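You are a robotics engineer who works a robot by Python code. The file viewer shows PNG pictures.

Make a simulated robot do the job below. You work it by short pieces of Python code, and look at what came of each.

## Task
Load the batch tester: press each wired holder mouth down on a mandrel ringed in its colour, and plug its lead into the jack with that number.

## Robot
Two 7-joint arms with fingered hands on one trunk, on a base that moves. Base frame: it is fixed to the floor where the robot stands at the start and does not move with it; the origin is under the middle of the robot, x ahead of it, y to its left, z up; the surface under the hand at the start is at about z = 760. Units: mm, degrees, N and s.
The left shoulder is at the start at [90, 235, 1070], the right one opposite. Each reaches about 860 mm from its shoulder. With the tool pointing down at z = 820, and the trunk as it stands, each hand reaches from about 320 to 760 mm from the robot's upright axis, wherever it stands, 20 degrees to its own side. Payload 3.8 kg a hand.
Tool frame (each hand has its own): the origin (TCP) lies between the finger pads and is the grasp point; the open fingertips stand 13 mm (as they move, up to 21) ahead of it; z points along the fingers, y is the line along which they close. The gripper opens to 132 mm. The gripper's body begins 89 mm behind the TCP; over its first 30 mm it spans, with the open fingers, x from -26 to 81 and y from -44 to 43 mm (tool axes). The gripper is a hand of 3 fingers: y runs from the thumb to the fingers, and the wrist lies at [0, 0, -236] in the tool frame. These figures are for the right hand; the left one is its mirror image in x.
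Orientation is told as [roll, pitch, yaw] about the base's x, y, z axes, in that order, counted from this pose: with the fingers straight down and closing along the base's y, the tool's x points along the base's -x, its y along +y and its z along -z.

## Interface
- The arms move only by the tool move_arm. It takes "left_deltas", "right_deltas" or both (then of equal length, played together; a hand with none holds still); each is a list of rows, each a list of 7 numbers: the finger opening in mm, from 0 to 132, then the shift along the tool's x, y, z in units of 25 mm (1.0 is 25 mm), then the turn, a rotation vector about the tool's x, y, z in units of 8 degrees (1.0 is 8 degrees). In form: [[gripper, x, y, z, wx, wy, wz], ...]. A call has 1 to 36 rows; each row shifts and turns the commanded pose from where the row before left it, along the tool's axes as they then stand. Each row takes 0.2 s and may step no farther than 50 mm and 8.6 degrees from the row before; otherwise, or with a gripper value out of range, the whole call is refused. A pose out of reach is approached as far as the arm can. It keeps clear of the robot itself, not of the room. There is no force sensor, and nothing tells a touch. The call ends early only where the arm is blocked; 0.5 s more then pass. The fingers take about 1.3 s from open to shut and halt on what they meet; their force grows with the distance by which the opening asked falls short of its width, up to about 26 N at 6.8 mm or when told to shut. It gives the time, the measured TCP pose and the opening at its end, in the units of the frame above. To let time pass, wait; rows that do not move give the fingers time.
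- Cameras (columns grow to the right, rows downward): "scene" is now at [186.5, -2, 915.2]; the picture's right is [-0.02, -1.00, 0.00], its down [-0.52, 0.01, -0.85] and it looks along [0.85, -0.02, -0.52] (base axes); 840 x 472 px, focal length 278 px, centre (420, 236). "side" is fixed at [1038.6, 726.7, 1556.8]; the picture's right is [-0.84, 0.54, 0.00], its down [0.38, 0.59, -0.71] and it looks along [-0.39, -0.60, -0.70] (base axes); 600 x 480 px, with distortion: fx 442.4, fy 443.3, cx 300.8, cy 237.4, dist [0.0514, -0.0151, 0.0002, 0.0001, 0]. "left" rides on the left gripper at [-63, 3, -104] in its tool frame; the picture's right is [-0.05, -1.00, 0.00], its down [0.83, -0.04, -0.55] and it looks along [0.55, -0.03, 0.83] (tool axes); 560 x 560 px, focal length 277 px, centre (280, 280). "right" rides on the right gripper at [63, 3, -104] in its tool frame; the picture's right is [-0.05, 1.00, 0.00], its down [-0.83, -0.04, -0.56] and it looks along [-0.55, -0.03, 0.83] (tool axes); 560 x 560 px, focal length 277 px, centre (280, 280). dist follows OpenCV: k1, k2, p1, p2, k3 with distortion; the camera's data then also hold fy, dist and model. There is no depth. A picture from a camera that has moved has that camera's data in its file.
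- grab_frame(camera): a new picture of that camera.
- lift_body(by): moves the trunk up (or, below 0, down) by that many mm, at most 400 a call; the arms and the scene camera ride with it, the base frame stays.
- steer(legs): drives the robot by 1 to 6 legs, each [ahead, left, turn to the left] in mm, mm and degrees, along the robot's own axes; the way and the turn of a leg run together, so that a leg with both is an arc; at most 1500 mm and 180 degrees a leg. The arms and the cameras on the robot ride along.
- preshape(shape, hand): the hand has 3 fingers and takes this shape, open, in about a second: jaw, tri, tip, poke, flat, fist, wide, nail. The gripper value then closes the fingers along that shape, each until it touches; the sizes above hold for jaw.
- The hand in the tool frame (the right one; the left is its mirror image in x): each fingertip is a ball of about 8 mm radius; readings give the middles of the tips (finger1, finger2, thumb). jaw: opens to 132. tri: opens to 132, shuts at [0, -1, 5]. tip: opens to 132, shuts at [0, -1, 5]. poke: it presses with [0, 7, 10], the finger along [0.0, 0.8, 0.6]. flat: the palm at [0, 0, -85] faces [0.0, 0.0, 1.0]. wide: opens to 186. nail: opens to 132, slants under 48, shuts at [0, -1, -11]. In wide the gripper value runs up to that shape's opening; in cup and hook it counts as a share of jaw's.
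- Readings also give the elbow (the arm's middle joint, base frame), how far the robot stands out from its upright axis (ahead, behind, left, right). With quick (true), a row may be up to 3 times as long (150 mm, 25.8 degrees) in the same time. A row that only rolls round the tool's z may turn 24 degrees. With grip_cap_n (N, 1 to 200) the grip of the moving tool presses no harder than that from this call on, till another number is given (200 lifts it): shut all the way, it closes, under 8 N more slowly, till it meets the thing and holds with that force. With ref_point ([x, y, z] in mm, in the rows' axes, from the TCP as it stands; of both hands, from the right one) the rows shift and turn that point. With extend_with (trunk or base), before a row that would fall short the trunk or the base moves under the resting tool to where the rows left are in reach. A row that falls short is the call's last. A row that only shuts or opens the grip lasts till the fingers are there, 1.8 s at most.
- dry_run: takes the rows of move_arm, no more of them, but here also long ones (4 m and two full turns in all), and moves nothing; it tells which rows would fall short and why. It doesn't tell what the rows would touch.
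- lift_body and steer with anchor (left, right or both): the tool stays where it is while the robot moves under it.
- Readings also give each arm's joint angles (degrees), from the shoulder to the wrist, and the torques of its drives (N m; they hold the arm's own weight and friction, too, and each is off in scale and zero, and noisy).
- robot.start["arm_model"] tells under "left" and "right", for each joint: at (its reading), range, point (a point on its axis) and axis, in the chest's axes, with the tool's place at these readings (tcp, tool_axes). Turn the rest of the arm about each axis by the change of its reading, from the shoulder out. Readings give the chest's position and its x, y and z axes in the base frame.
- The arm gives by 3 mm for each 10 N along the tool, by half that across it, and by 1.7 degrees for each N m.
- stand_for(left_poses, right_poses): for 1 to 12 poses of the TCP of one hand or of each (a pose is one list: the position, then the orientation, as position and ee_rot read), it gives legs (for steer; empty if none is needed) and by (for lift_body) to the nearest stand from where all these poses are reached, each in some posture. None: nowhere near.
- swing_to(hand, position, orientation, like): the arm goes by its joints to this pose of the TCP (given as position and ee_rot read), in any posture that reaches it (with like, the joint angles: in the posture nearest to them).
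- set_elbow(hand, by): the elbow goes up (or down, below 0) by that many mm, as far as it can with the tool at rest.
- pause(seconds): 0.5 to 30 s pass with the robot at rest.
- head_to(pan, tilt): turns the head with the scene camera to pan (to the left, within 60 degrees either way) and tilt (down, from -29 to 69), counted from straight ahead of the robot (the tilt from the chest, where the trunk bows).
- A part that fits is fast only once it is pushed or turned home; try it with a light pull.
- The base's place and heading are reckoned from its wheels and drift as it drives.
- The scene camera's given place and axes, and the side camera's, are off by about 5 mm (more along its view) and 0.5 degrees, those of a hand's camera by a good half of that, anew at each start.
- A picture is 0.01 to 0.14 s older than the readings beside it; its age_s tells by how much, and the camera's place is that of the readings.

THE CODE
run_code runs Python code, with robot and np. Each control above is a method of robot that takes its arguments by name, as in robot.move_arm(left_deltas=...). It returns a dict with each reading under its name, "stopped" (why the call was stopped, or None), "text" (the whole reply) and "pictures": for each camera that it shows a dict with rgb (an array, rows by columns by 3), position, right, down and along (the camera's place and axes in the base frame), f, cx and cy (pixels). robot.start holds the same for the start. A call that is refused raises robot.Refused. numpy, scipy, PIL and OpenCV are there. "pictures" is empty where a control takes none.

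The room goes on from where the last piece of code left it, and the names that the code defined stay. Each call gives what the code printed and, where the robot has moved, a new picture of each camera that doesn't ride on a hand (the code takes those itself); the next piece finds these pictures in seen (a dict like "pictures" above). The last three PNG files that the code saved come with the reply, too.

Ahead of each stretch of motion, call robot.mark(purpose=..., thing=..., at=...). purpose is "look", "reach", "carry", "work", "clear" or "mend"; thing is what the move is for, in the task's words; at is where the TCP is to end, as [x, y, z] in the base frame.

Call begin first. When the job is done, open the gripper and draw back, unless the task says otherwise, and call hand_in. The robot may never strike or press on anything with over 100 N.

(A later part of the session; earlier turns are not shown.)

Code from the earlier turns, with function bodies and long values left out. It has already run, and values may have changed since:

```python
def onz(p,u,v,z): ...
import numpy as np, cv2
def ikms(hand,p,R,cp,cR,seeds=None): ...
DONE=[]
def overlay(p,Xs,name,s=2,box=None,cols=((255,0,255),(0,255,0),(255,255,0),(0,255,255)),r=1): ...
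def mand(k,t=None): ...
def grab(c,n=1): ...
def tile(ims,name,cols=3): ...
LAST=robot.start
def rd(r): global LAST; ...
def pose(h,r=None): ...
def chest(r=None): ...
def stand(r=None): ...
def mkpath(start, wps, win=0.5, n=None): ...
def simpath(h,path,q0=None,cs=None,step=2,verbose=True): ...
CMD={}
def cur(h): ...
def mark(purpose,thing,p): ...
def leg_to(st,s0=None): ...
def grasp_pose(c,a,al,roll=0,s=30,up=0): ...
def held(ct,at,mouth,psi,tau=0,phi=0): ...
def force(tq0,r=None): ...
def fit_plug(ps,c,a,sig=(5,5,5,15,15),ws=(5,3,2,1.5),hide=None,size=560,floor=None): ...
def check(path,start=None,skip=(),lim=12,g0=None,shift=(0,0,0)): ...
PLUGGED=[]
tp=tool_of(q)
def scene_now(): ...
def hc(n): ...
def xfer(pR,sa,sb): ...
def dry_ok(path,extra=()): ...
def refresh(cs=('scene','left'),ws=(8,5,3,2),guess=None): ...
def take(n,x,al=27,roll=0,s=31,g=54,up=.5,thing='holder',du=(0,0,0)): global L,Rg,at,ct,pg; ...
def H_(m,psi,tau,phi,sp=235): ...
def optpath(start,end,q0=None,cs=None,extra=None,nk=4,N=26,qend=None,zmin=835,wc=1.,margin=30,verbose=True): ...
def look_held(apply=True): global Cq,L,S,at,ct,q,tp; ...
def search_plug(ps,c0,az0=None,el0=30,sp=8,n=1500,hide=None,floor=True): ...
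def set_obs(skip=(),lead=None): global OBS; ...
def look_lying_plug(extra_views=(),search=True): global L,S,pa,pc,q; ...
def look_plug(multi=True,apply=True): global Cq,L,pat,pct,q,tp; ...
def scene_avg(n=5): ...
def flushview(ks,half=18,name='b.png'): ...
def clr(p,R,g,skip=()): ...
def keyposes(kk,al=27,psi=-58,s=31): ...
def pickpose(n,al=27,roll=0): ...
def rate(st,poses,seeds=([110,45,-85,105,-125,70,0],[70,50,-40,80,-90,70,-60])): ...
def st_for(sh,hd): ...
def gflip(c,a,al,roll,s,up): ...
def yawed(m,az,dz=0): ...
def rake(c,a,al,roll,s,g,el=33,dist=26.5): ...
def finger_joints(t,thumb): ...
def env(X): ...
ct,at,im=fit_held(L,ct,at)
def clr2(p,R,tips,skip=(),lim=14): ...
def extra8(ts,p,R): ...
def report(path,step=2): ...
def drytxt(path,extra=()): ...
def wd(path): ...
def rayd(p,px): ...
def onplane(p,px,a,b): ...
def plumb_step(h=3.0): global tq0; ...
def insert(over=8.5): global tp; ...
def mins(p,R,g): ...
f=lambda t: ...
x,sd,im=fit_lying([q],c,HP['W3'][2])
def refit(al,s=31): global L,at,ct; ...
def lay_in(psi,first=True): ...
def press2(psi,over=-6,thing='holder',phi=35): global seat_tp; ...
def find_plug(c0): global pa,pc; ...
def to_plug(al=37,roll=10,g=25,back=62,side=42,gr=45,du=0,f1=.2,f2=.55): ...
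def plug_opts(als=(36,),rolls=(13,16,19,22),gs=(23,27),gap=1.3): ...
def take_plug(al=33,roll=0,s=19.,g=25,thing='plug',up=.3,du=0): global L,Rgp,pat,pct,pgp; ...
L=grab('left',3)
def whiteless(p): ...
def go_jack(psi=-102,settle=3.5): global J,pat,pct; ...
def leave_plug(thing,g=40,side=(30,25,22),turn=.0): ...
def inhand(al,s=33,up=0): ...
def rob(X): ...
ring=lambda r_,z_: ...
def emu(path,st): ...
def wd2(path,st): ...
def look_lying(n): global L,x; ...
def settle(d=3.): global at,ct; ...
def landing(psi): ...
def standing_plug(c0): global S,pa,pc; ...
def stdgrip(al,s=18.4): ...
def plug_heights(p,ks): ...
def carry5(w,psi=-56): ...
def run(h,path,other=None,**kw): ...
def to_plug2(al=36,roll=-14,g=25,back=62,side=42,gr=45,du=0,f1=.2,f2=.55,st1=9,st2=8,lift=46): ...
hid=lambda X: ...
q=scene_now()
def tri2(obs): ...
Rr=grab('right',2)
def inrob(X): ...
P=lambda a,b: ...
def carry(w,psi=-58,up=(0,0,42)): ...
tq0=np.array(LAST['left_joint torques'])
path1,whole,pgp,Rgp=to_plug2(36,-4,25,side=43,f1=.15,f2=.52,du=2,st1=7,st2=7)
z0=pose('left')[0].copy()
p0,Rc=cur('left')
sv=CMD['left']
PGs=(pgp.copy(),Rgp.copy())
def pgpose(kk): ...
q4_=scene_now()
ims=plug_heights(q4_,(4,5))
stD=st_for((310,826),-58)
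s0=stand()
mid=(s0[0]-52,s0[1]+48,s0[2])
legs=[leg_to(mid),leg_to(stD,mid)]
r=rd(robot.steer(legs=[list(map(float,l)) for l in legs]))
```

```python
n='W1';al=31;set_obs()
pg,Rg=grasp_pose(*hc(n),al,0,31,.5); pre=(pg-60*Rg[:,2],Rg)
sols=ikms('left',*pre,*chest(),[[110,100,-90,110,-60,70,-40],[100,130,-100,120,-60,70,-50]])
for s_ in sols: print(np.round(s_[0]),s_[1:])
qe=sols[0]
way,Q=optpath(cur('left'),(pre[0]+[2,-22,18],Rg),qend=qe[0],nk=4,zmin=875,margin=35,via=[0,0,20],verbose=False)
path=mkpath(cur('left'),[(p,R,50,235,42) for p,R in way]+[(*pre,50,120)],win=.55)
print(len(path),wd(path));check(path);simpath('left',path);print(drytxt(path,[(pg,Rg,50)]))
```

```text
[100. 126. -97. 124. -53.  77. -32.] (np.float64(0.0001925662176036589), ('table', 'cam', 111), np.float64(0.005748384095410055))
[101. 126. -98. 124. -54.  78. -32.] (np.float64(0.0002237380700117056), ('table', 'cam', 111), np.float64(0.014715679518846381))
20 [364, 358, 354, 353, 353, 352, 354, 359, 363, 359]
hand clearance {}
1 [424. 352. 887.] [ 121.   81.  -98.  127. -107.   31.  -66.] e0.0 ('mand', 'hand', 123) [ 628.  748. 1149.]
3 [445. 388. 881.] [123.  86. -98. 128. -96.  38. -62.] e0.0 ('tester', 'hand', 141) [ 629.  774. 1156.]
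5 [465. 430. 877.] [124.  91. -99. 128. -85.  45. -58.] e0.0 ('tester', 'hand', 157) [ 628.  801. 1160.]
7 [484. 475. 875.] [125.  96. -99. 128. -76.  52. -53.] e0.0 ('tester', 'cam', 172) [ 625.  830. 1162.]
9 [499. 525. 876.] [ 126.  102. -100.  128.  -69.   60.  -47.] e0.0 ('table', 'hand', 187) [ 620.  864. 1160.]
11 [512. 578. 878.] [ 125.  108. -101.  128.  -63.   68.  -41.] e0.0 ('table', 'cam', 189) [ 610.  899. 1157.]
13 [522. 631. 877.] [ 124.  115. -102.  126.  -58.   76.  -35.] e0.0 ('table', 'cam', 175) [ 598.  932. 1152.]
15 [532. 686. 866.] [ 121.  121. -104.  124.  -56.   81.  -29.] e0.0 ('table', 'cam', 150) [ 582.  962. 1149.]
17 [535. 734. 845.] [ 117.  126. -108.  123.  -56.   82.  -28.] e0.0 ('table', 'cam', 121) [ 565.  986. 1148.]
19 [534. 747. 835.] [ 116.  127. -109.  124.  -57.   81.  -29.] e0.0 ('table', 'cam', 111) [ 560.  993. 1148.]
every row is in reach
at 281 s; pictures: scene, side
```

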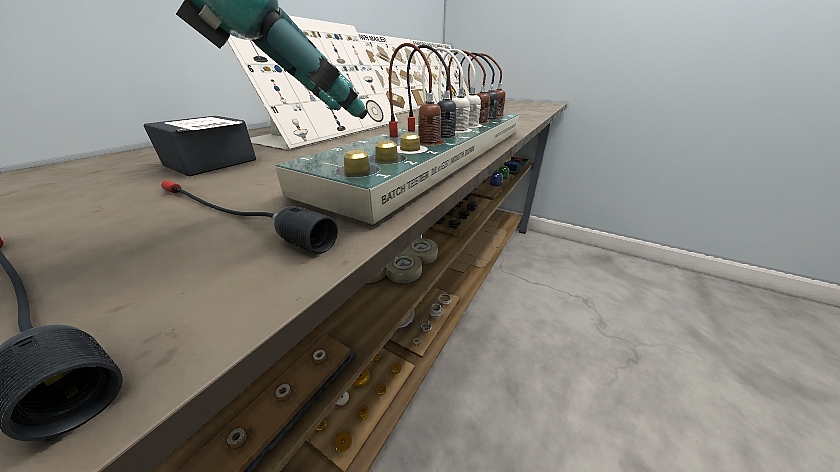

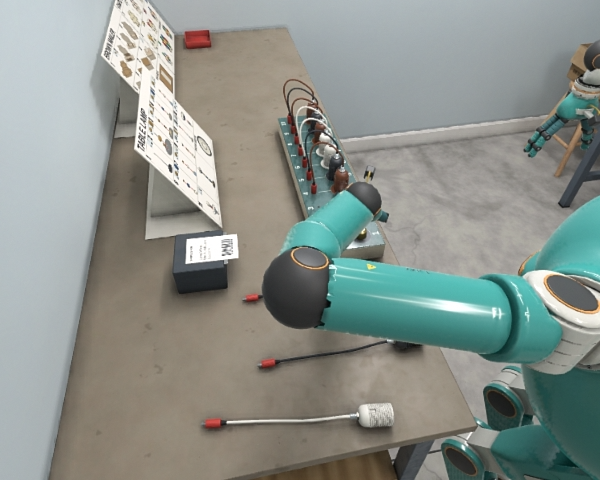

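```python
mark('reach','white holder for mandrel 3',pg);r=run('left',path)
look_lying(n)
```

```text
t 285.6 stopped None | tcp [532.67 745.91 832.36] z [-0.51  0.06 -0.86] grip 49.1 q [115.9, 127.0, -109.8, 123.7, -57.0, 81.0, -29.4] elb [ 559.  990. 1150.]
   off cmd [-1.73 -1.52 -2.3 ] 0.31 deg
[470.93 756.31 778.53  -7.88] [0.72 0.19 0.46 0.19]
at 286 s; pictures: scene, side, a.png
```

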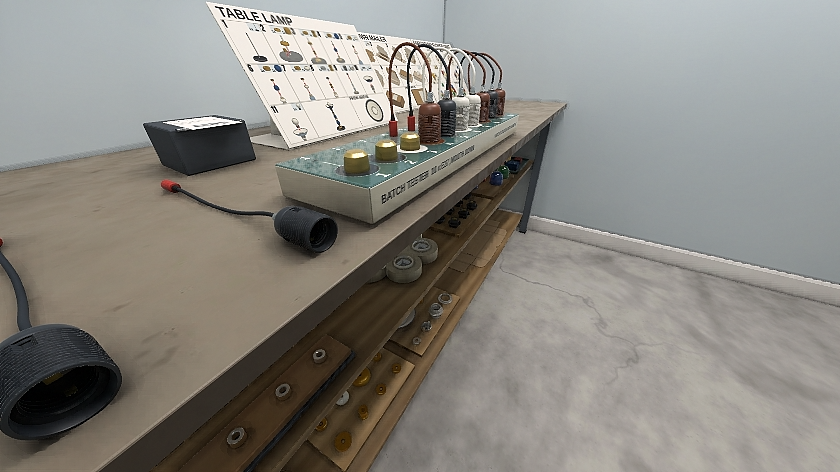

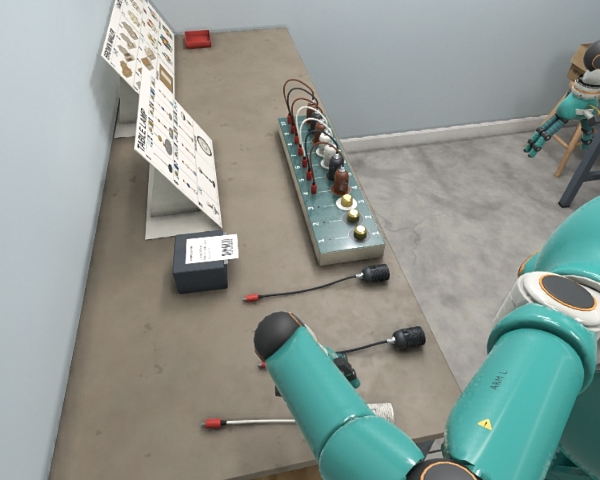

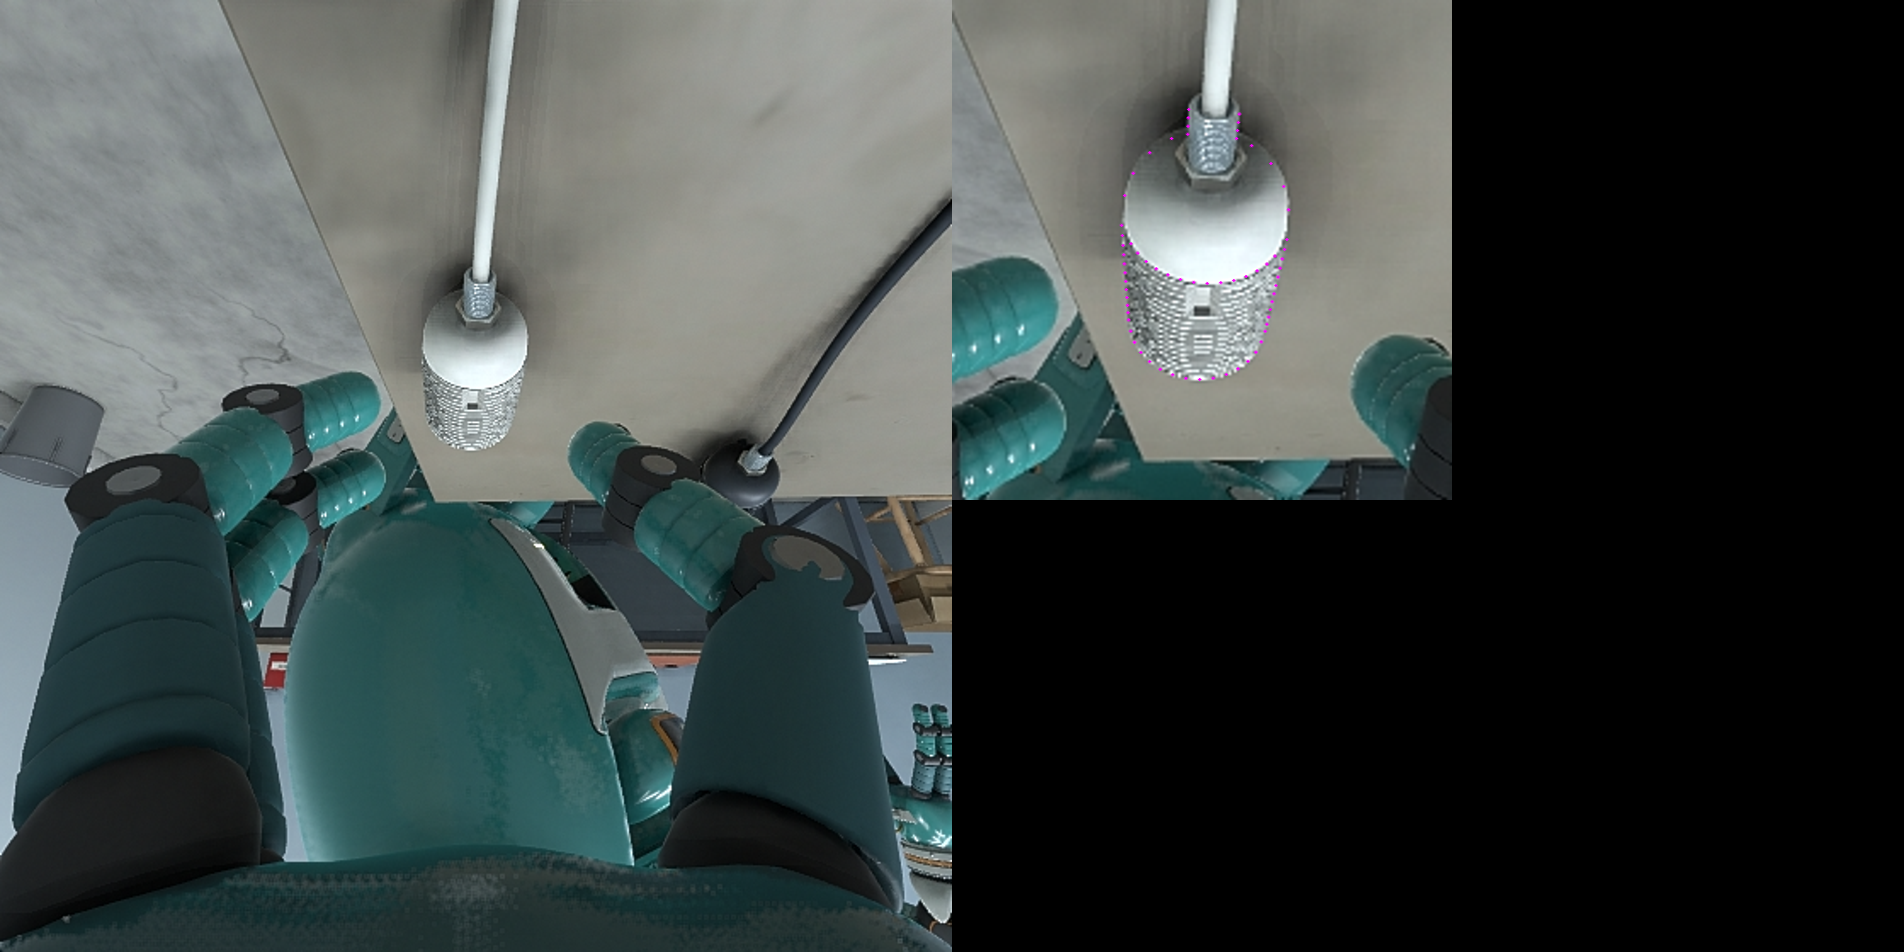

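```python
im=take('W1',x,31,0,31.5,49,up=.3,thing='white holder for mandrel 3')
tile([overlay(L,[],None,1.3),im],'a.png')
k=3;M=mand(k);set_obs();settle(1.5)
w=[H_([540,738,905],-8,80,-6),H_([560,680,990],-10,66,0),H_([550,565,1032],-14,53,10),H_([522,425,1020],-22,42,18),H_([494,328,980],-29,33,24),H_([465,265,924],-37,24,31,200)]
path=carry(w,up=(8,0,42))
report(path);print(wd(path));check(path);simpath('left',path,step=2);print(drytxt(path,[H_(M+[0,0,-7],-58,0,0)[:3]]))
```

```text
hand clearance {'table': (4.7, 5, [-12, 33, 5])}
8 rows: every row is in reach
t 288.5 stopped None | tcp [502.9  750.2  781.76] z [-0.52  0.07 -0.85] grip 31.0 q [110.6, 123.5, -116.0, 128.2, -61.5, 68.4, -29.2] elb [ 572.  978. 1151.]
   off cmd [-1.63 -1.45 -1.19] 0.43 deg
[[-12.3, 22.6, 5.0], [11.9, 23.0, 5.1], [0.7, -23.9, 3.9]]
held change [-0.05  0.03  0.11  0.53 -1.09] sd [0.57 0.09 0.66 0.28 0.16] -> [26.66 -0.54 21.52] [-0.85  0.02 -0.52] alpha 31.5 mid [1.09 0.03 5.84]
0 [505. 752. 787.] tau 88 az -7 plug [659. 733. 550.] box 335
2 [523. 749. 838.] tau 87 az -7 plug [678. 730. 603.] box 330
4 [567. 731. 913.] tau 80 az -6 plug [730. 715. 687.] box 314
6 [585. 688. 990.] tau 68 az -1 plug [759. 684. 778.] box 283
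8 [ 580.  613. 1037.] tau 58 az 6 plug [756. 629. 840.] box 228
10 [ 563.  525. 1053.] tau 49 az 12 plug [737. 560. 867.] box 162
12 [ 540.  436. 1044.] tau 42 az 17 plug [710. 487. 869.] box 91
14 [ 513.  354. 1015.] tau 34 az 23 plug [672. 417. 850.] box 33
16 [483. 293. 971.] tau 26 az 28 plug [629. 367. 817.] box 69
18 [455. 266. 921.] tau 19 az 34 plug [588. 349. 776.] tester 74
20 [434. 254. 882.] tau 15 az 38 plug [555. 344. 743.] tester 41
22 [419. 240. 872.] tau 11 az 36 plug [540. 324. 737.] tester 26
24 [413. 234. 870.] tau 10 az 35 plug [535. 314. 737.] tester 21
[335, 341, 369, 378, 375, 368, 371, 383, 397, 400, 402, 411, 415]
hand clearance {'table': (6.0, 0, [-12, 24, 5])}
1 [509. 751. 806.] [ 112.  126. -112.  128.  -60.   74.  -28.] e0.0 ('table', 'cam', 83) [ 562.  989. 1150.]
3 [546. 742. 875.] [ 117.  131. -101.  125.  -56.   87.  -27.] e0.0 ('table', 'cam', 160) [ 547. 1006. 1150.]
5 [579. 713. 953.] [123. 130. -87. 121. -55.  95. -20.] e0.0 ('trunk', 'upper', 186) [ 549. 1005. 1149.]
7 [ 585.  654. 1018.] [129. 125. -77. 122. -58.  95.  -8.] e0.0 ('trunk', 'upper', 190) [ 568.  980. 1153.]
9 [ 573.  570. 1051.] [132. 113. -72. 125. -68.  90.   7.] e0.0 ('trunk', 'upper', 195) [ 596.  924. 1169.]
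11 [ 552.  480. 1050.] [132.  99. -73. 126. -82.  84.  19.] e0.0 ('trunk', 'upper', 196) [ 615.  848. 1184.]
13 [ 527.  394. 1032.] [ 131.   83.  -76.  125. -100.   82.   28.] e0.0 ('trunk', 'upper', 189) [ 617.  761. 1188.]
15 [498. 321. 994.] [ 128.   69.  -82.  121. -118.   82.   33.] e0.0 ('trunk', 'upper', 177) [ 602.  679. 1174.]
17 [469. 275. 946.] [ 124.   57.  -88.  118. -133.   82.   35.] e0.0 ('mand', 'hand', 146) [ 581.  621. 1148.]
19 [443. 260. 897.] [ 121.   51.  -94.  118. -145.   83.   36.] e0.0 ('mand', 'hand', 90) [ 565.  591. 1121.]
21 [426. 247. 874.] [ 120.   47.  -98.  116. -150.   80.   34.] e0.0 ('mand', 'hand', 66) [ 554.  576. 1112.]
23 [414. 235. 871.] [ 122.   45. -100.  114. -150.   77.   31.] e0.0 ('mand', 'hand', 65) [ 545.  568. 1117.]
24 [413. 234. 870.] [ 123.   45. -101.  114. -150.   76.   31.] e0.0 ('mand', 'hand', 65) [ 544.  567. 1120.]
every row is in reach
at 289 s; pictures: scene, side, a.png
```

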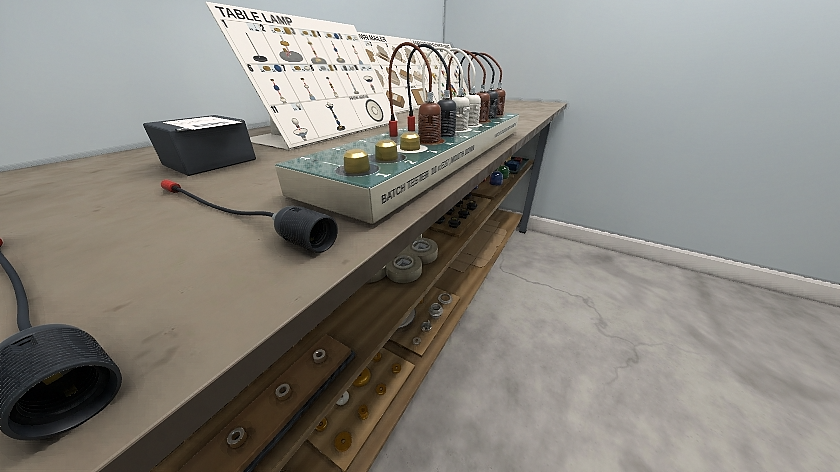

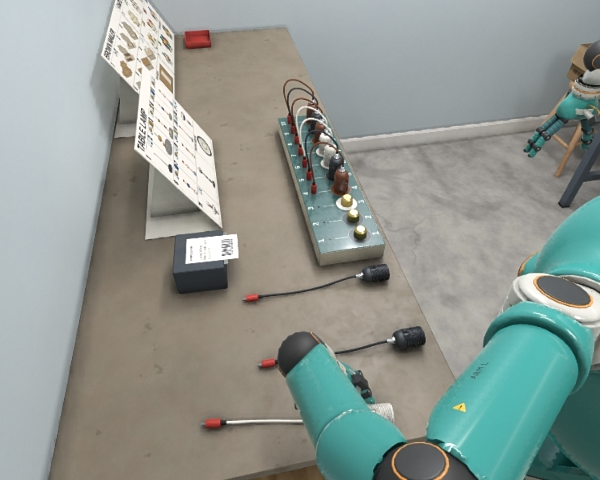

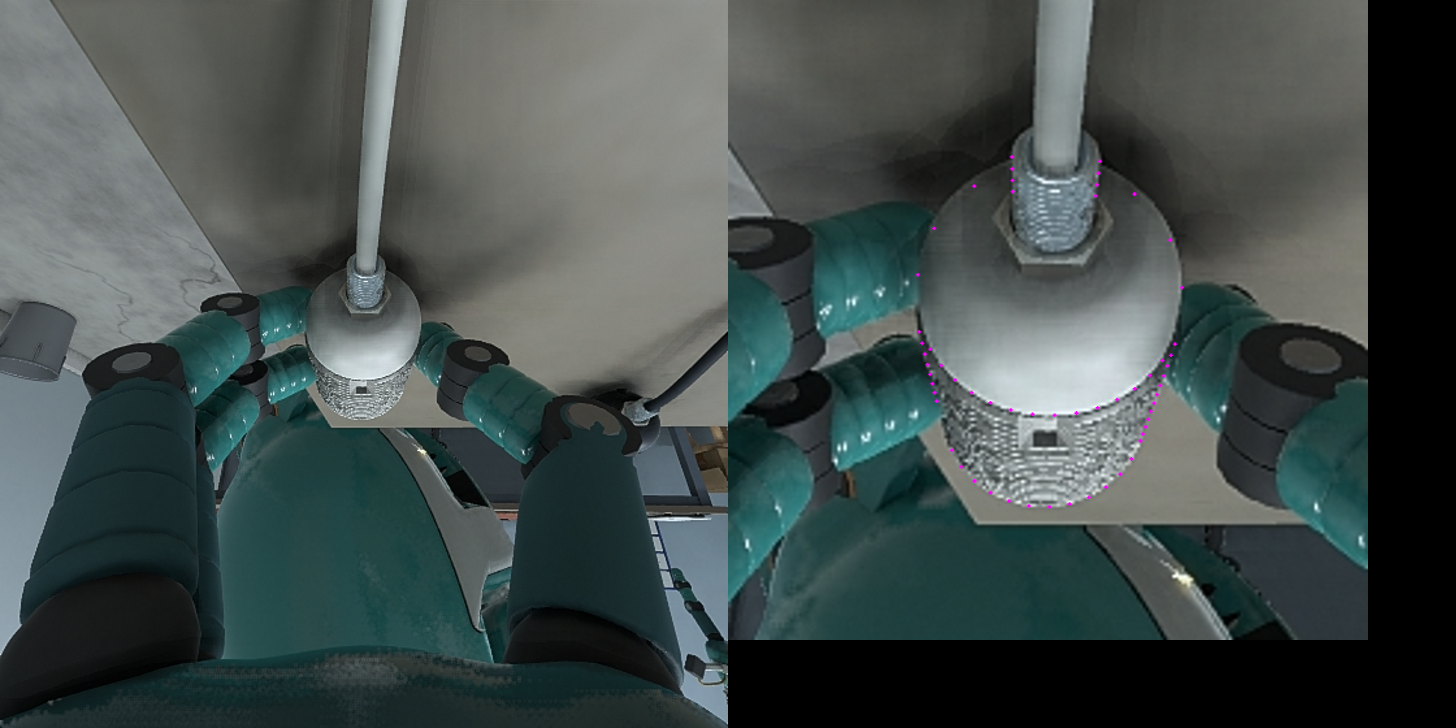

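```python
w[3]=H_([514,425,1026],-22,42,18);w[4]=H_([488,328,986],-29,33,24)
path=carry(w,up=(8,0,42));dry_ok(path)
mark('carry','white holder to mandrel 3',held(ct,at,M+[0,0,1],-58)[0]);r=run('left',path);print(r['left_fingertips'])
look_held();tq0=np.array(LAST['left_joint torques'])
```

```text
25 rows: every row is in reach
t 294.0 stopped None | tcp [413.03 233.13 871.06] z [ 0.39 -0.75 -0.54] grip 30.6 q [120.7, 45.2, -98.2, 113.7, -150.0, 77.4, 29.2] elb [ 549.  568. 1112.]
   off cmd [ 0.03 -0.71  0.58] 0.20 deg
[[-12.3, 22.6, 5.0], [11.9, 23.0, 5.1], [0.7, -23.9, 3.9]]
held change [-0.95 -0.11  0.83  3.14 -0.49] sd [0.6  0.09 0.66 0.37 0.17] -> [24.35 -0.92 24.36] [-0.81  0.03 -0.59] alpha 36.1 mid [ 0.14 -0.08  6.67]
locate n 199 true-cmd [ 1.05  0.79 -0.03  0.04 -0.03 -0.17] pic-cmd [ 0.66 -0.56  0.84] sd [0.34 0.33 0.16]
mouth-M [ 6.35  3.26 27.92] axis [0.12 0.15 0.98]
at 294 s; pictures: scene, side, a.png, b.png
```

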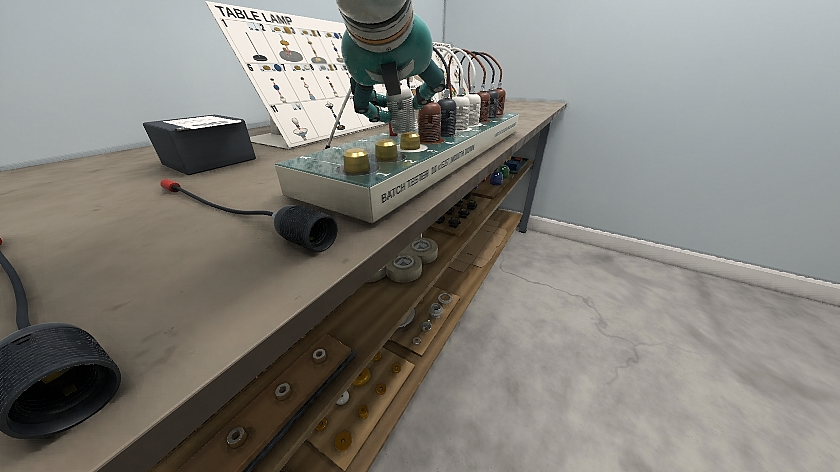

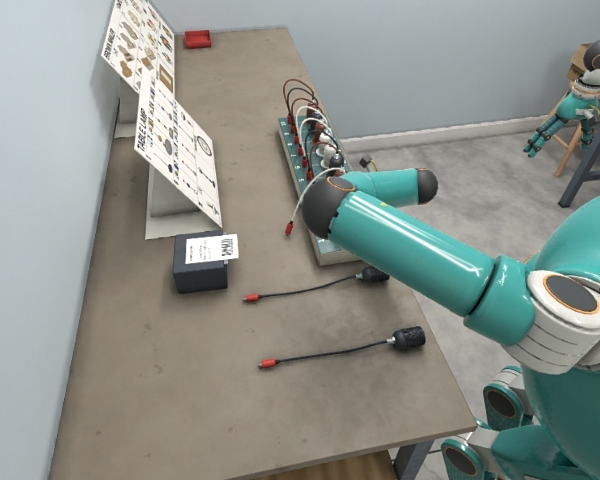

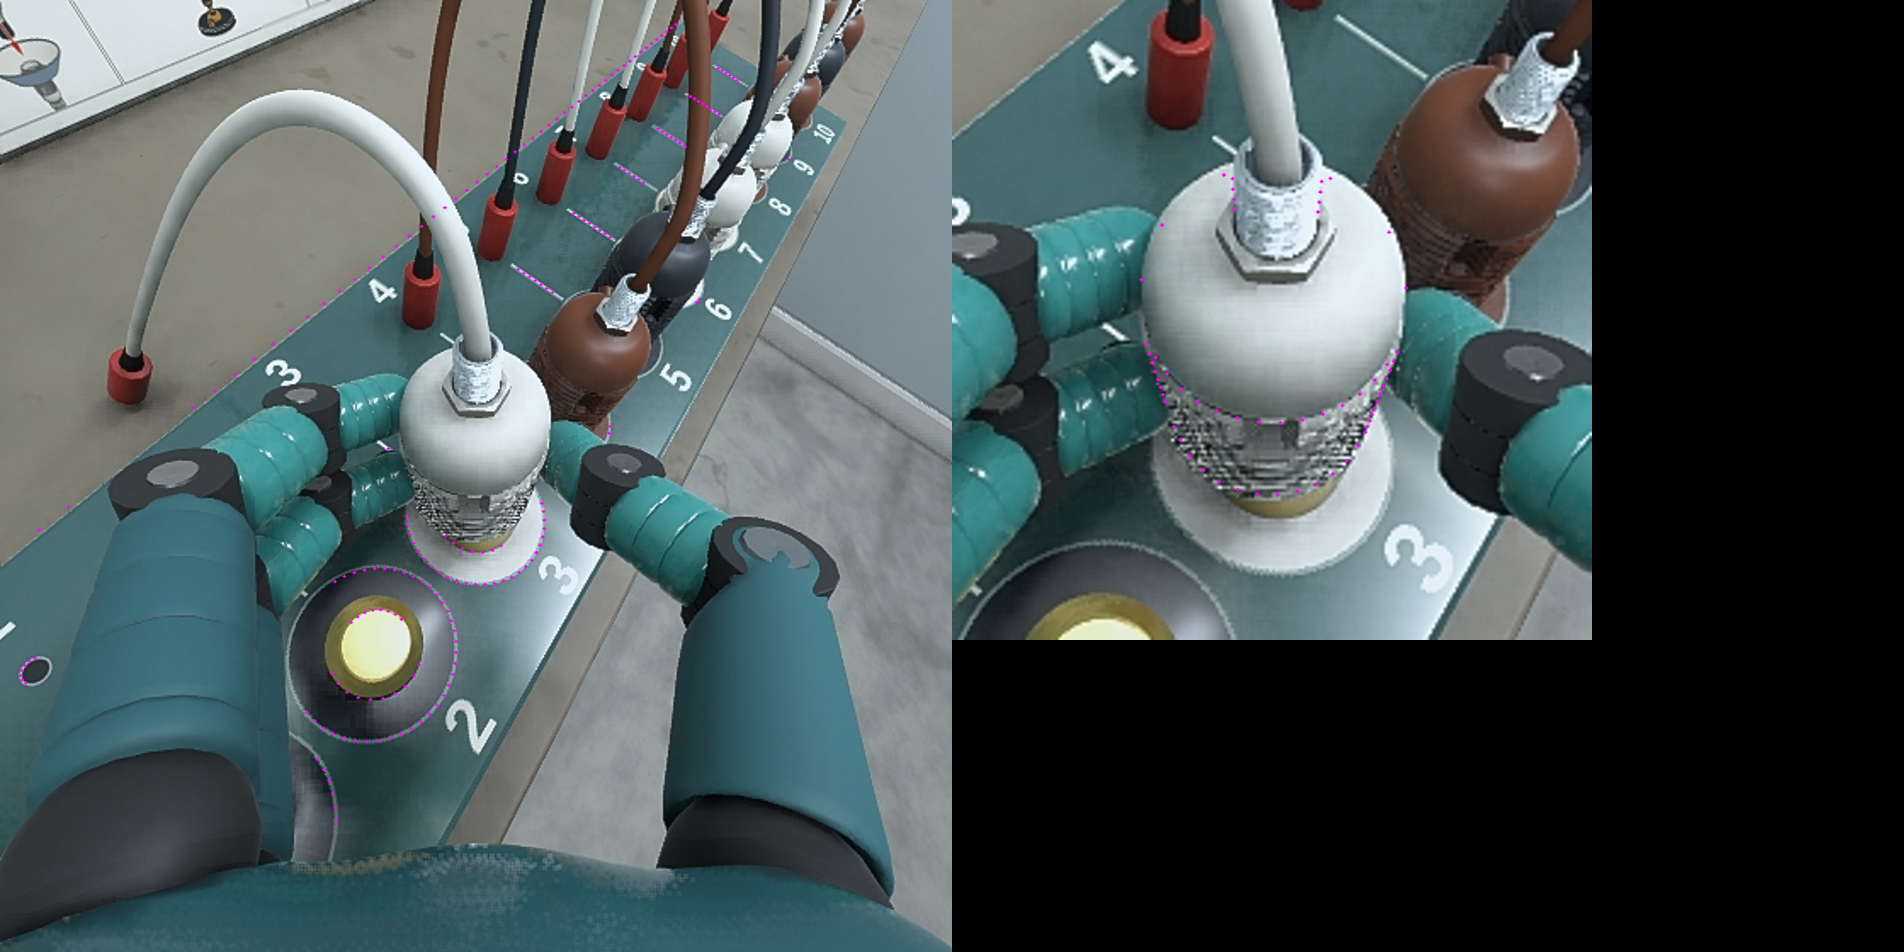

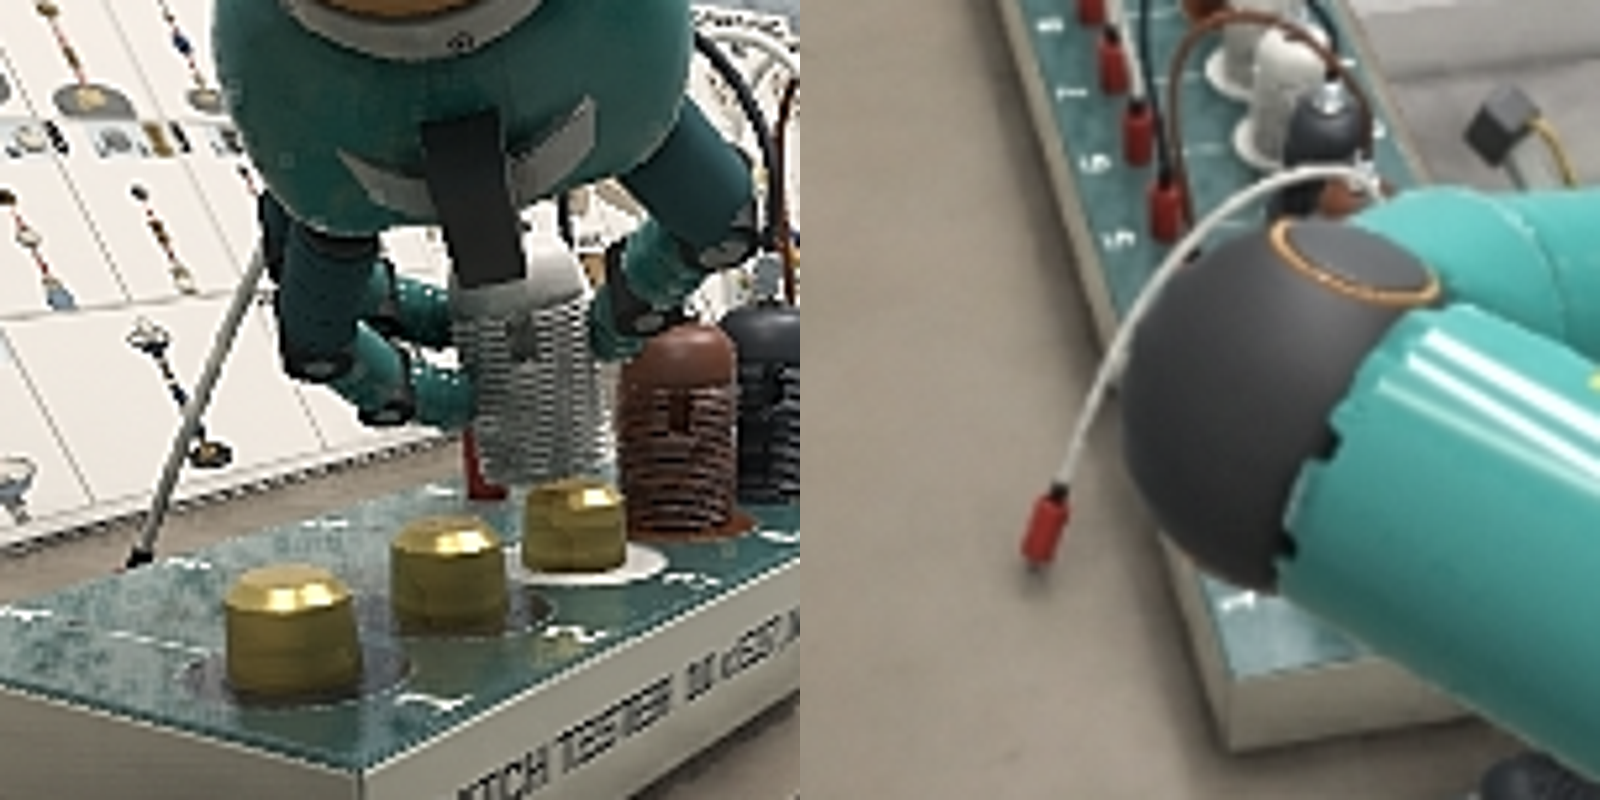

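```python
press2(-58,-8.5,'white holder onto mandrel 3')
q_seat=q;S=grab('side',4)
pc,pa=search_plug([q,S],np.array([562,252,778.]),-145,57,10,1500,floor=False);pc,pa,ims=fit_plug([q,S],pc,pa,ws=(2,1.5));tile(ims,'c.png');print(pc,pa,'boot',pc+35*pa-M)
```

```text
10 rows: every row is in reach
t 296.3 stopped None | tcp [402.42 224.17 842.56] z [ 0.44 -0.69 -0.58] grip 31.3 q [121.4, 38.5, -101.3, 106.7, -145.3, 77.8, 21.2] elb [ 523.  544. 1110.]
   off cmd [-1.43 -2.27  7.61] 0.90 deg
force [ 2.77  2.09 16.09] [[-12.3, 22.6, 5.0], [11.9, 23.0, 5.1], [0.2, -23.1, 3.1]]
held change [-0.75  1.04 -0.3   1.86  1.01] sd [0.61 0.08 0.7  0.31 0.17] -> [23.02  0.64 24.85] [-0.79  0.01 -0.62] alpha 38.0 mid [-0.61  0.96  6.37]
locate n 178 true-cmd [ 0.11 -0.65 -0.26 -0.68 -0.09  0.25] pic-cmd [-0.59 -2.79  1.01] sd [0.27 0.31 0.19]
mouth-M [ 2.11 -1.25  1.64] axis [-0.03  0.03  1.  ]
seat 3 [0.23 0.26 2.32] [0.13 0.19 0.82]
[(np.float64(42.4), [558.0, 240.0, 779.0, -136.0, 56.0]), (np.float64(42.4), [558.0, 240.0, 779.0, -136.0, 56.0]), (np.float64(41.8), [558.0, 240.0, 779.0, -135.0, 56.0])]
plug mid [557.26 239.9  779.74] axis [-0.41 -0.37  0.83] az -138 el 57 tip [566.04 247.76 761.87] sd [0.4  0.16 0.42 0.8  0.98]
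[562.59 244.67 768.89] [-0.41 -0.37  0.83] boot [141.64   9.93 -11.29]
at 296 s; pictures: scene, side, a.png, b.png, c.png
```

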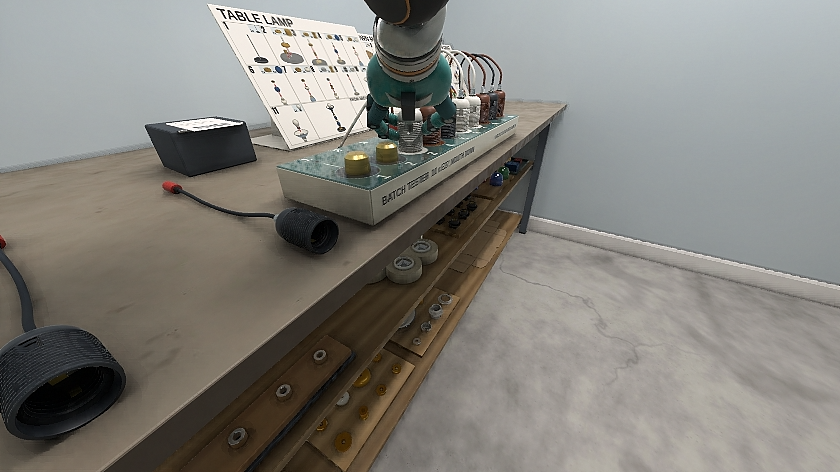

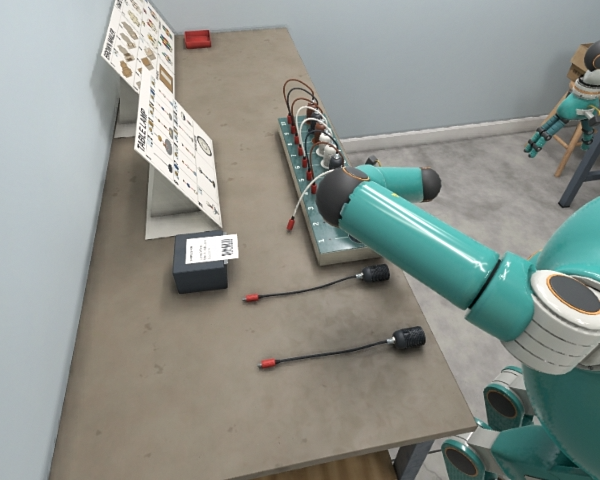

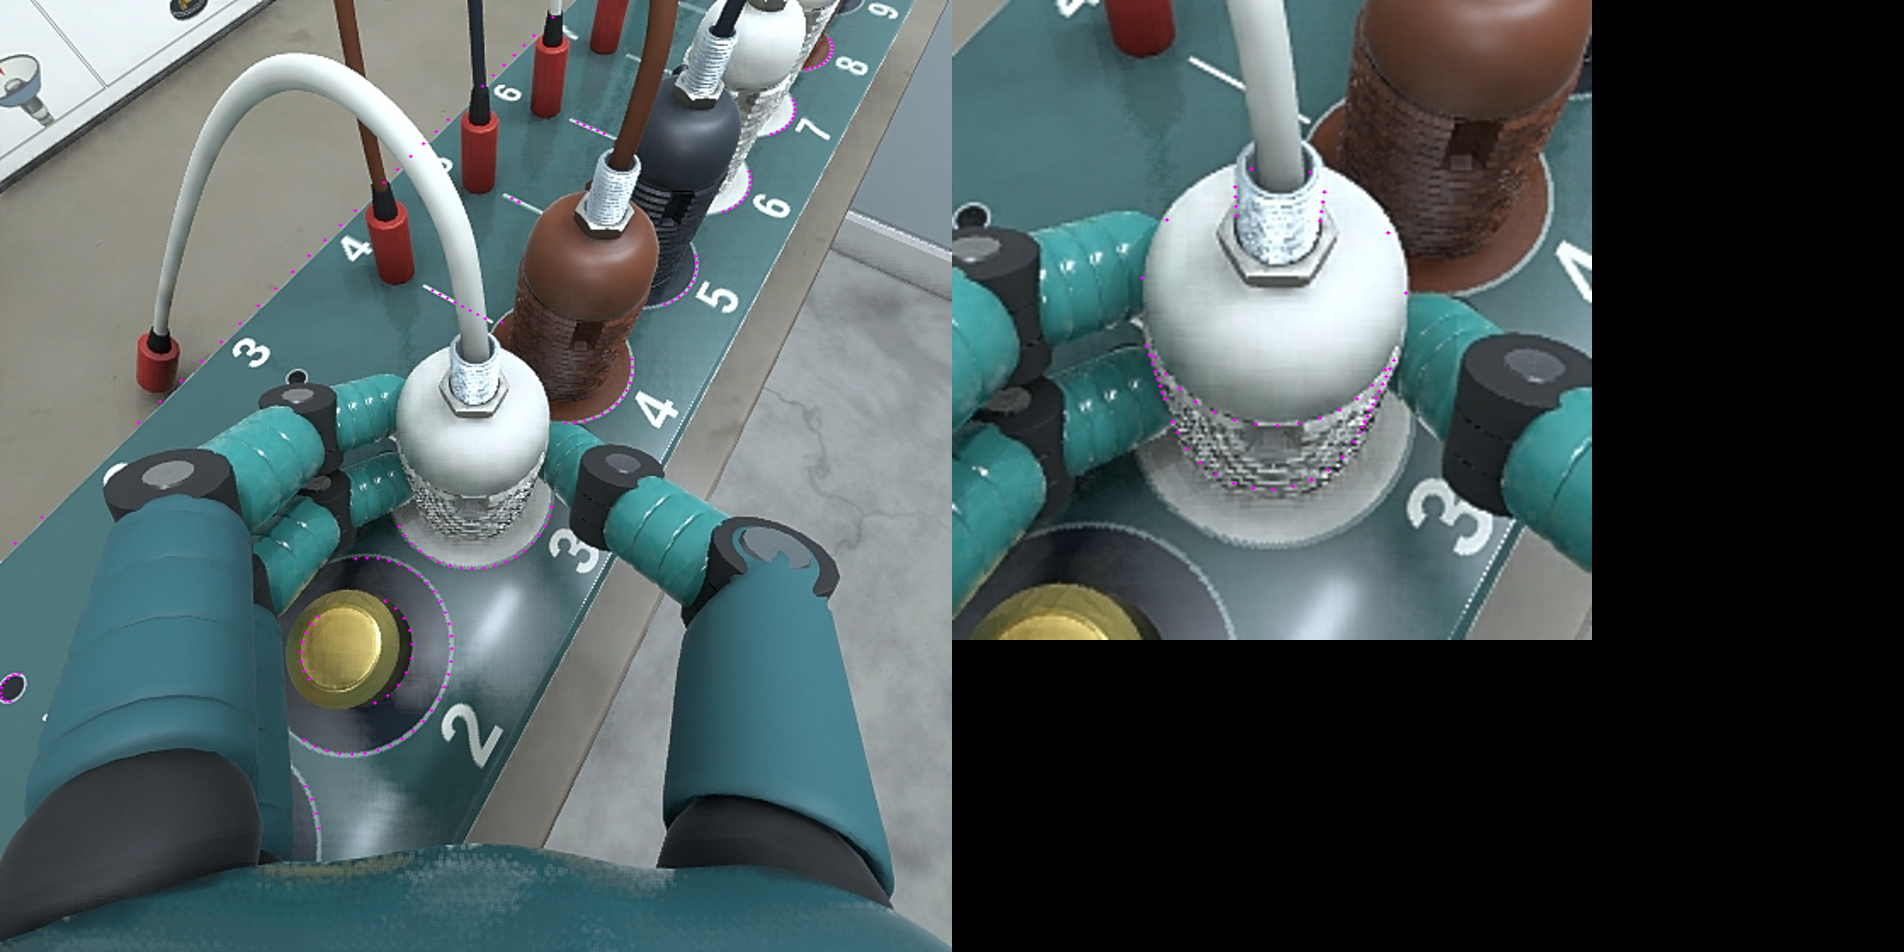

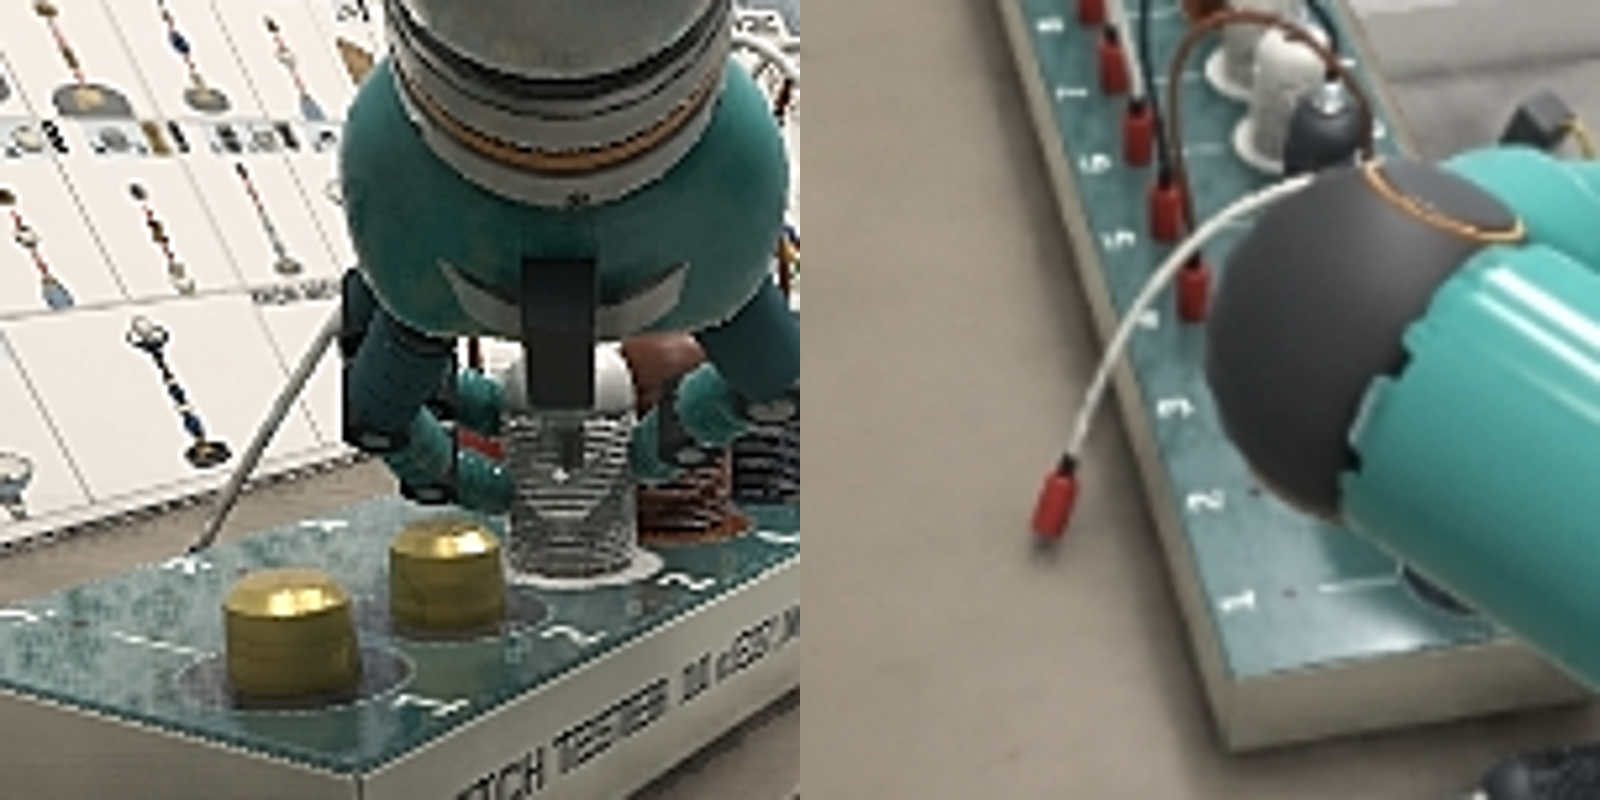

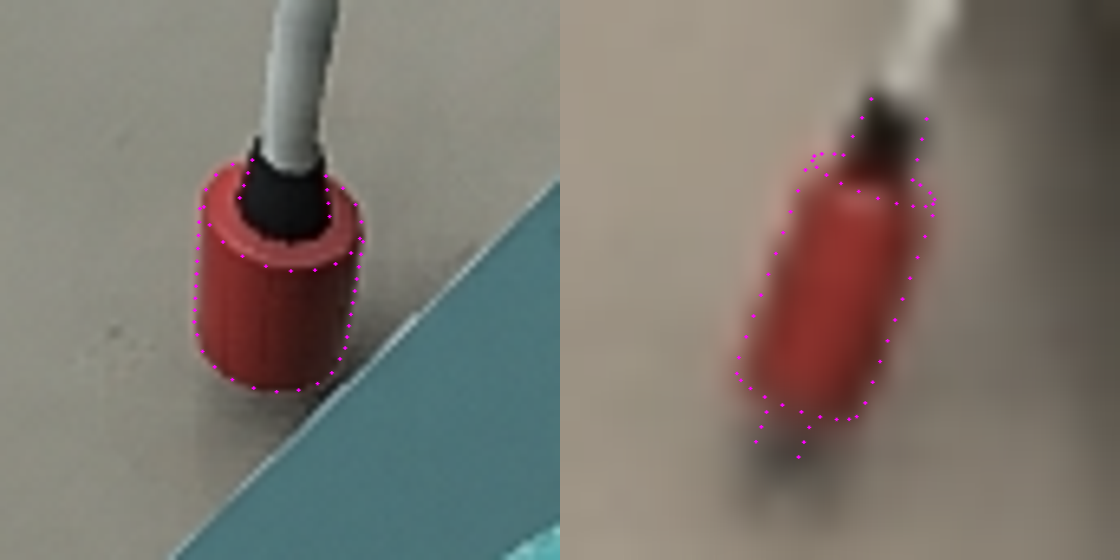

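```python
DONE.append(3);set_obs(lead=(k,pc+34*pa));plug_opts((34,),(-14,-10,-7,-4),(23,))
path1,whole,pgp,Rgp=to_plug2(34,-7,25,side=43,f1=.15,f2=.52,du=2,st1=5,st2=6)
print(wd(whole),wd([(pgp,Rgp,0)]),np.round(Rgp[:,2],2));simpath('left',whole+[(pgp,Rgp,25)],step=2);print(drytxt(path1+whole,[(pgp,Rgp,25)]))
for p,R,g in whole[:6]: print(np.round(p),np.round(R[:,2],2),round(g),{k_:v[0] for k_,v in clr(p,R,g).items()})
```

```text
34 -14 23 du 2.8 {'tester': 5.7, 'lead': 12.2}
34 -10 23 du 2.8 {'table': 13.9, 'tester': 9.6, 'lead': 12.2}
34 -7 23 du 2.8 {'table': 13.3, 'tester': 12.2, 'lead': 12.2}
34 -4 23 du 2.8 {'table': 12.7, 'lead': 12.2}
hand clearance {'m2': (12.3, 0, [21, 34, -14]), 'm3': (3.9, 2, [0, -31, 4])}
[441, 419, 408, 435, 475, 527, 575] [592] [-0.22 -0.33 -0.92]
1 [402. 232. 859.] [ 124.   41. -100.  109. -141.   76.   17.] e0.0 ('mand', 'hand', 65) [ 526.  553. 1125.]
3 [412. 267. 889.] [ 129.   52. -100.  116. -130.   68.    1.] e0.0 ('mand', 'hand', 100) [ 557.  597. 1163.]
5 [444. 277. 898.] [ 130.   62. -100.  114. -117.   55.  -27.] e0.0 ('mand', 'hand', 118) [ 585.  644. 1175.]
7 [483. 283. 898.] [127.  68. -97. 106. -96.  49. -65.] e0.0 ('mand', 'hand', 137) [ 602.  674. 1165.]
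9 [534. 290. 881.] [ 119.   70.  -90.   93.  -78.   52. -104.] e0.0 ('tester', 'hand', 139) [ 615.  688. 1137.]
11 [567. 276. 859.] [ 113.   64.  -86.   76.  -68.   60. -130.] e0.0 ('box', 'hand', 127) [ 607.  658. 1110.]
13 [571. 258. 846.] [ 113.   58.  -85.   66.  -67.   63. -137.] e0.0 ('box', 'hand', 114) [ 595.  632. 1098.]
14 [557. 238. 789.] [ 108.   52.  -86.   61.  -68.   59. -138.] e0.0 ('tester', 'hand', 71) [ 580.  607. 1066.]
every row is in reach
[403. 227. 847.] [ 0.43 -0.68 -0.59] 45 {'m2': 13.6, 'm3': 3.9}
[402. 232. 859.] [ 0.41 -0.68 -0.61] 45 {'m3': 4.0}
[404. 249. 876.] [ 0.37 -0.66 -0.65] 45 {'m3': 9.3}
[412. 267. 889.] [ 0.3  -0.64 -0.71] 31 {}
[427. 273. 894.] [ 0.22 -0.63 -0.75] 31 {}
[444. 277. 898.] [ 0.14 -0.6  -0.79] 31 {}
at 296 s; pictures: scene, side
```

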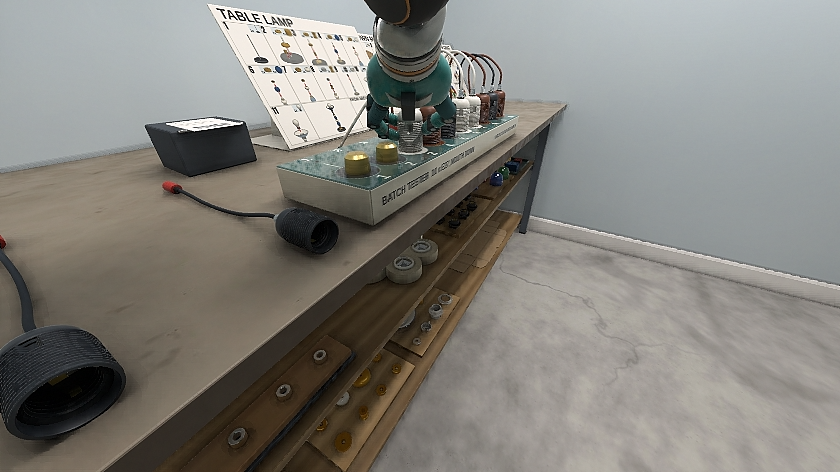

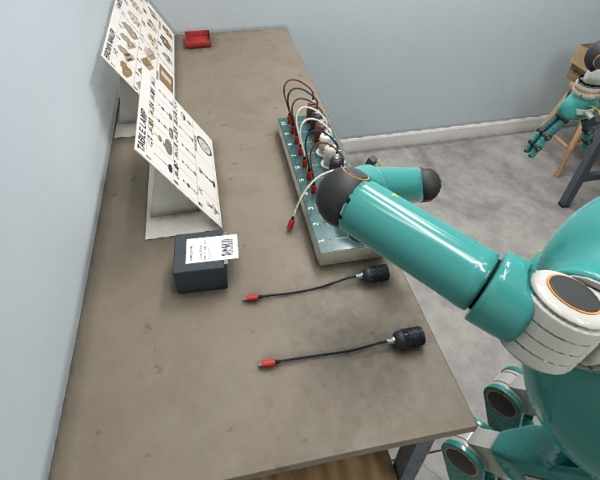

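```python
mark('clear','white holder on mandrel 3',whole[3][0]);r=run('left',path1)
mark('reach','plug of holder 3',pgp);r=run('left',whole)
look_lying_plug([q_seat])
```

```text
t 297.8 stopped None | tcp [400.33 223.48 842.96] z [ 0.43 -0.68 -0.59] grip 44.2 q [121.6, 38.7, -100.9, 106.8, -144.2, 77.4, 20.6] elb [ 520.  542. 1110.]
   off cmd [-3.52 -2.96 -1.23] 0.27 deg
t 301.1 stopped None | tcp [569.17 256.92 846.86] z [-0.22 -0.32 -0.92] grip 23.5 q [118.4, 58.5, -94.8, 67.1, -60.0, 60.0, -138.2] elb [ 594.  628. 1114.]
   off cmd [-1.67 -1.51  1.04] 0.38 deg
locate n 114 true-cmd [ 0.64 -0.44  2.16 -0.05  0.18 -0.  ] pic-cmd [ 1.07 -1.34 -0.28] sd [0.39 0.42 0.34]
[(np.float64(60.0), [558.0, 240.0, 779.0, -136.0, 56.0]), (np.float64(60.0), [558.0, 240.0, 779.0, -136.0, 56.0]), (np.float64(60.0), [558.0, 240.0, 779.0, -136.0, 56.0])]
plug mid [558.42 239.67 778.49] axis [-0.39 -0.38  0.84] az -136 el 57 tip [566.78 247.77 760.54] sd [0.13 0.11 0.25 0.49 0.51]
at 301 s; pictures: scene, side, a.png
```

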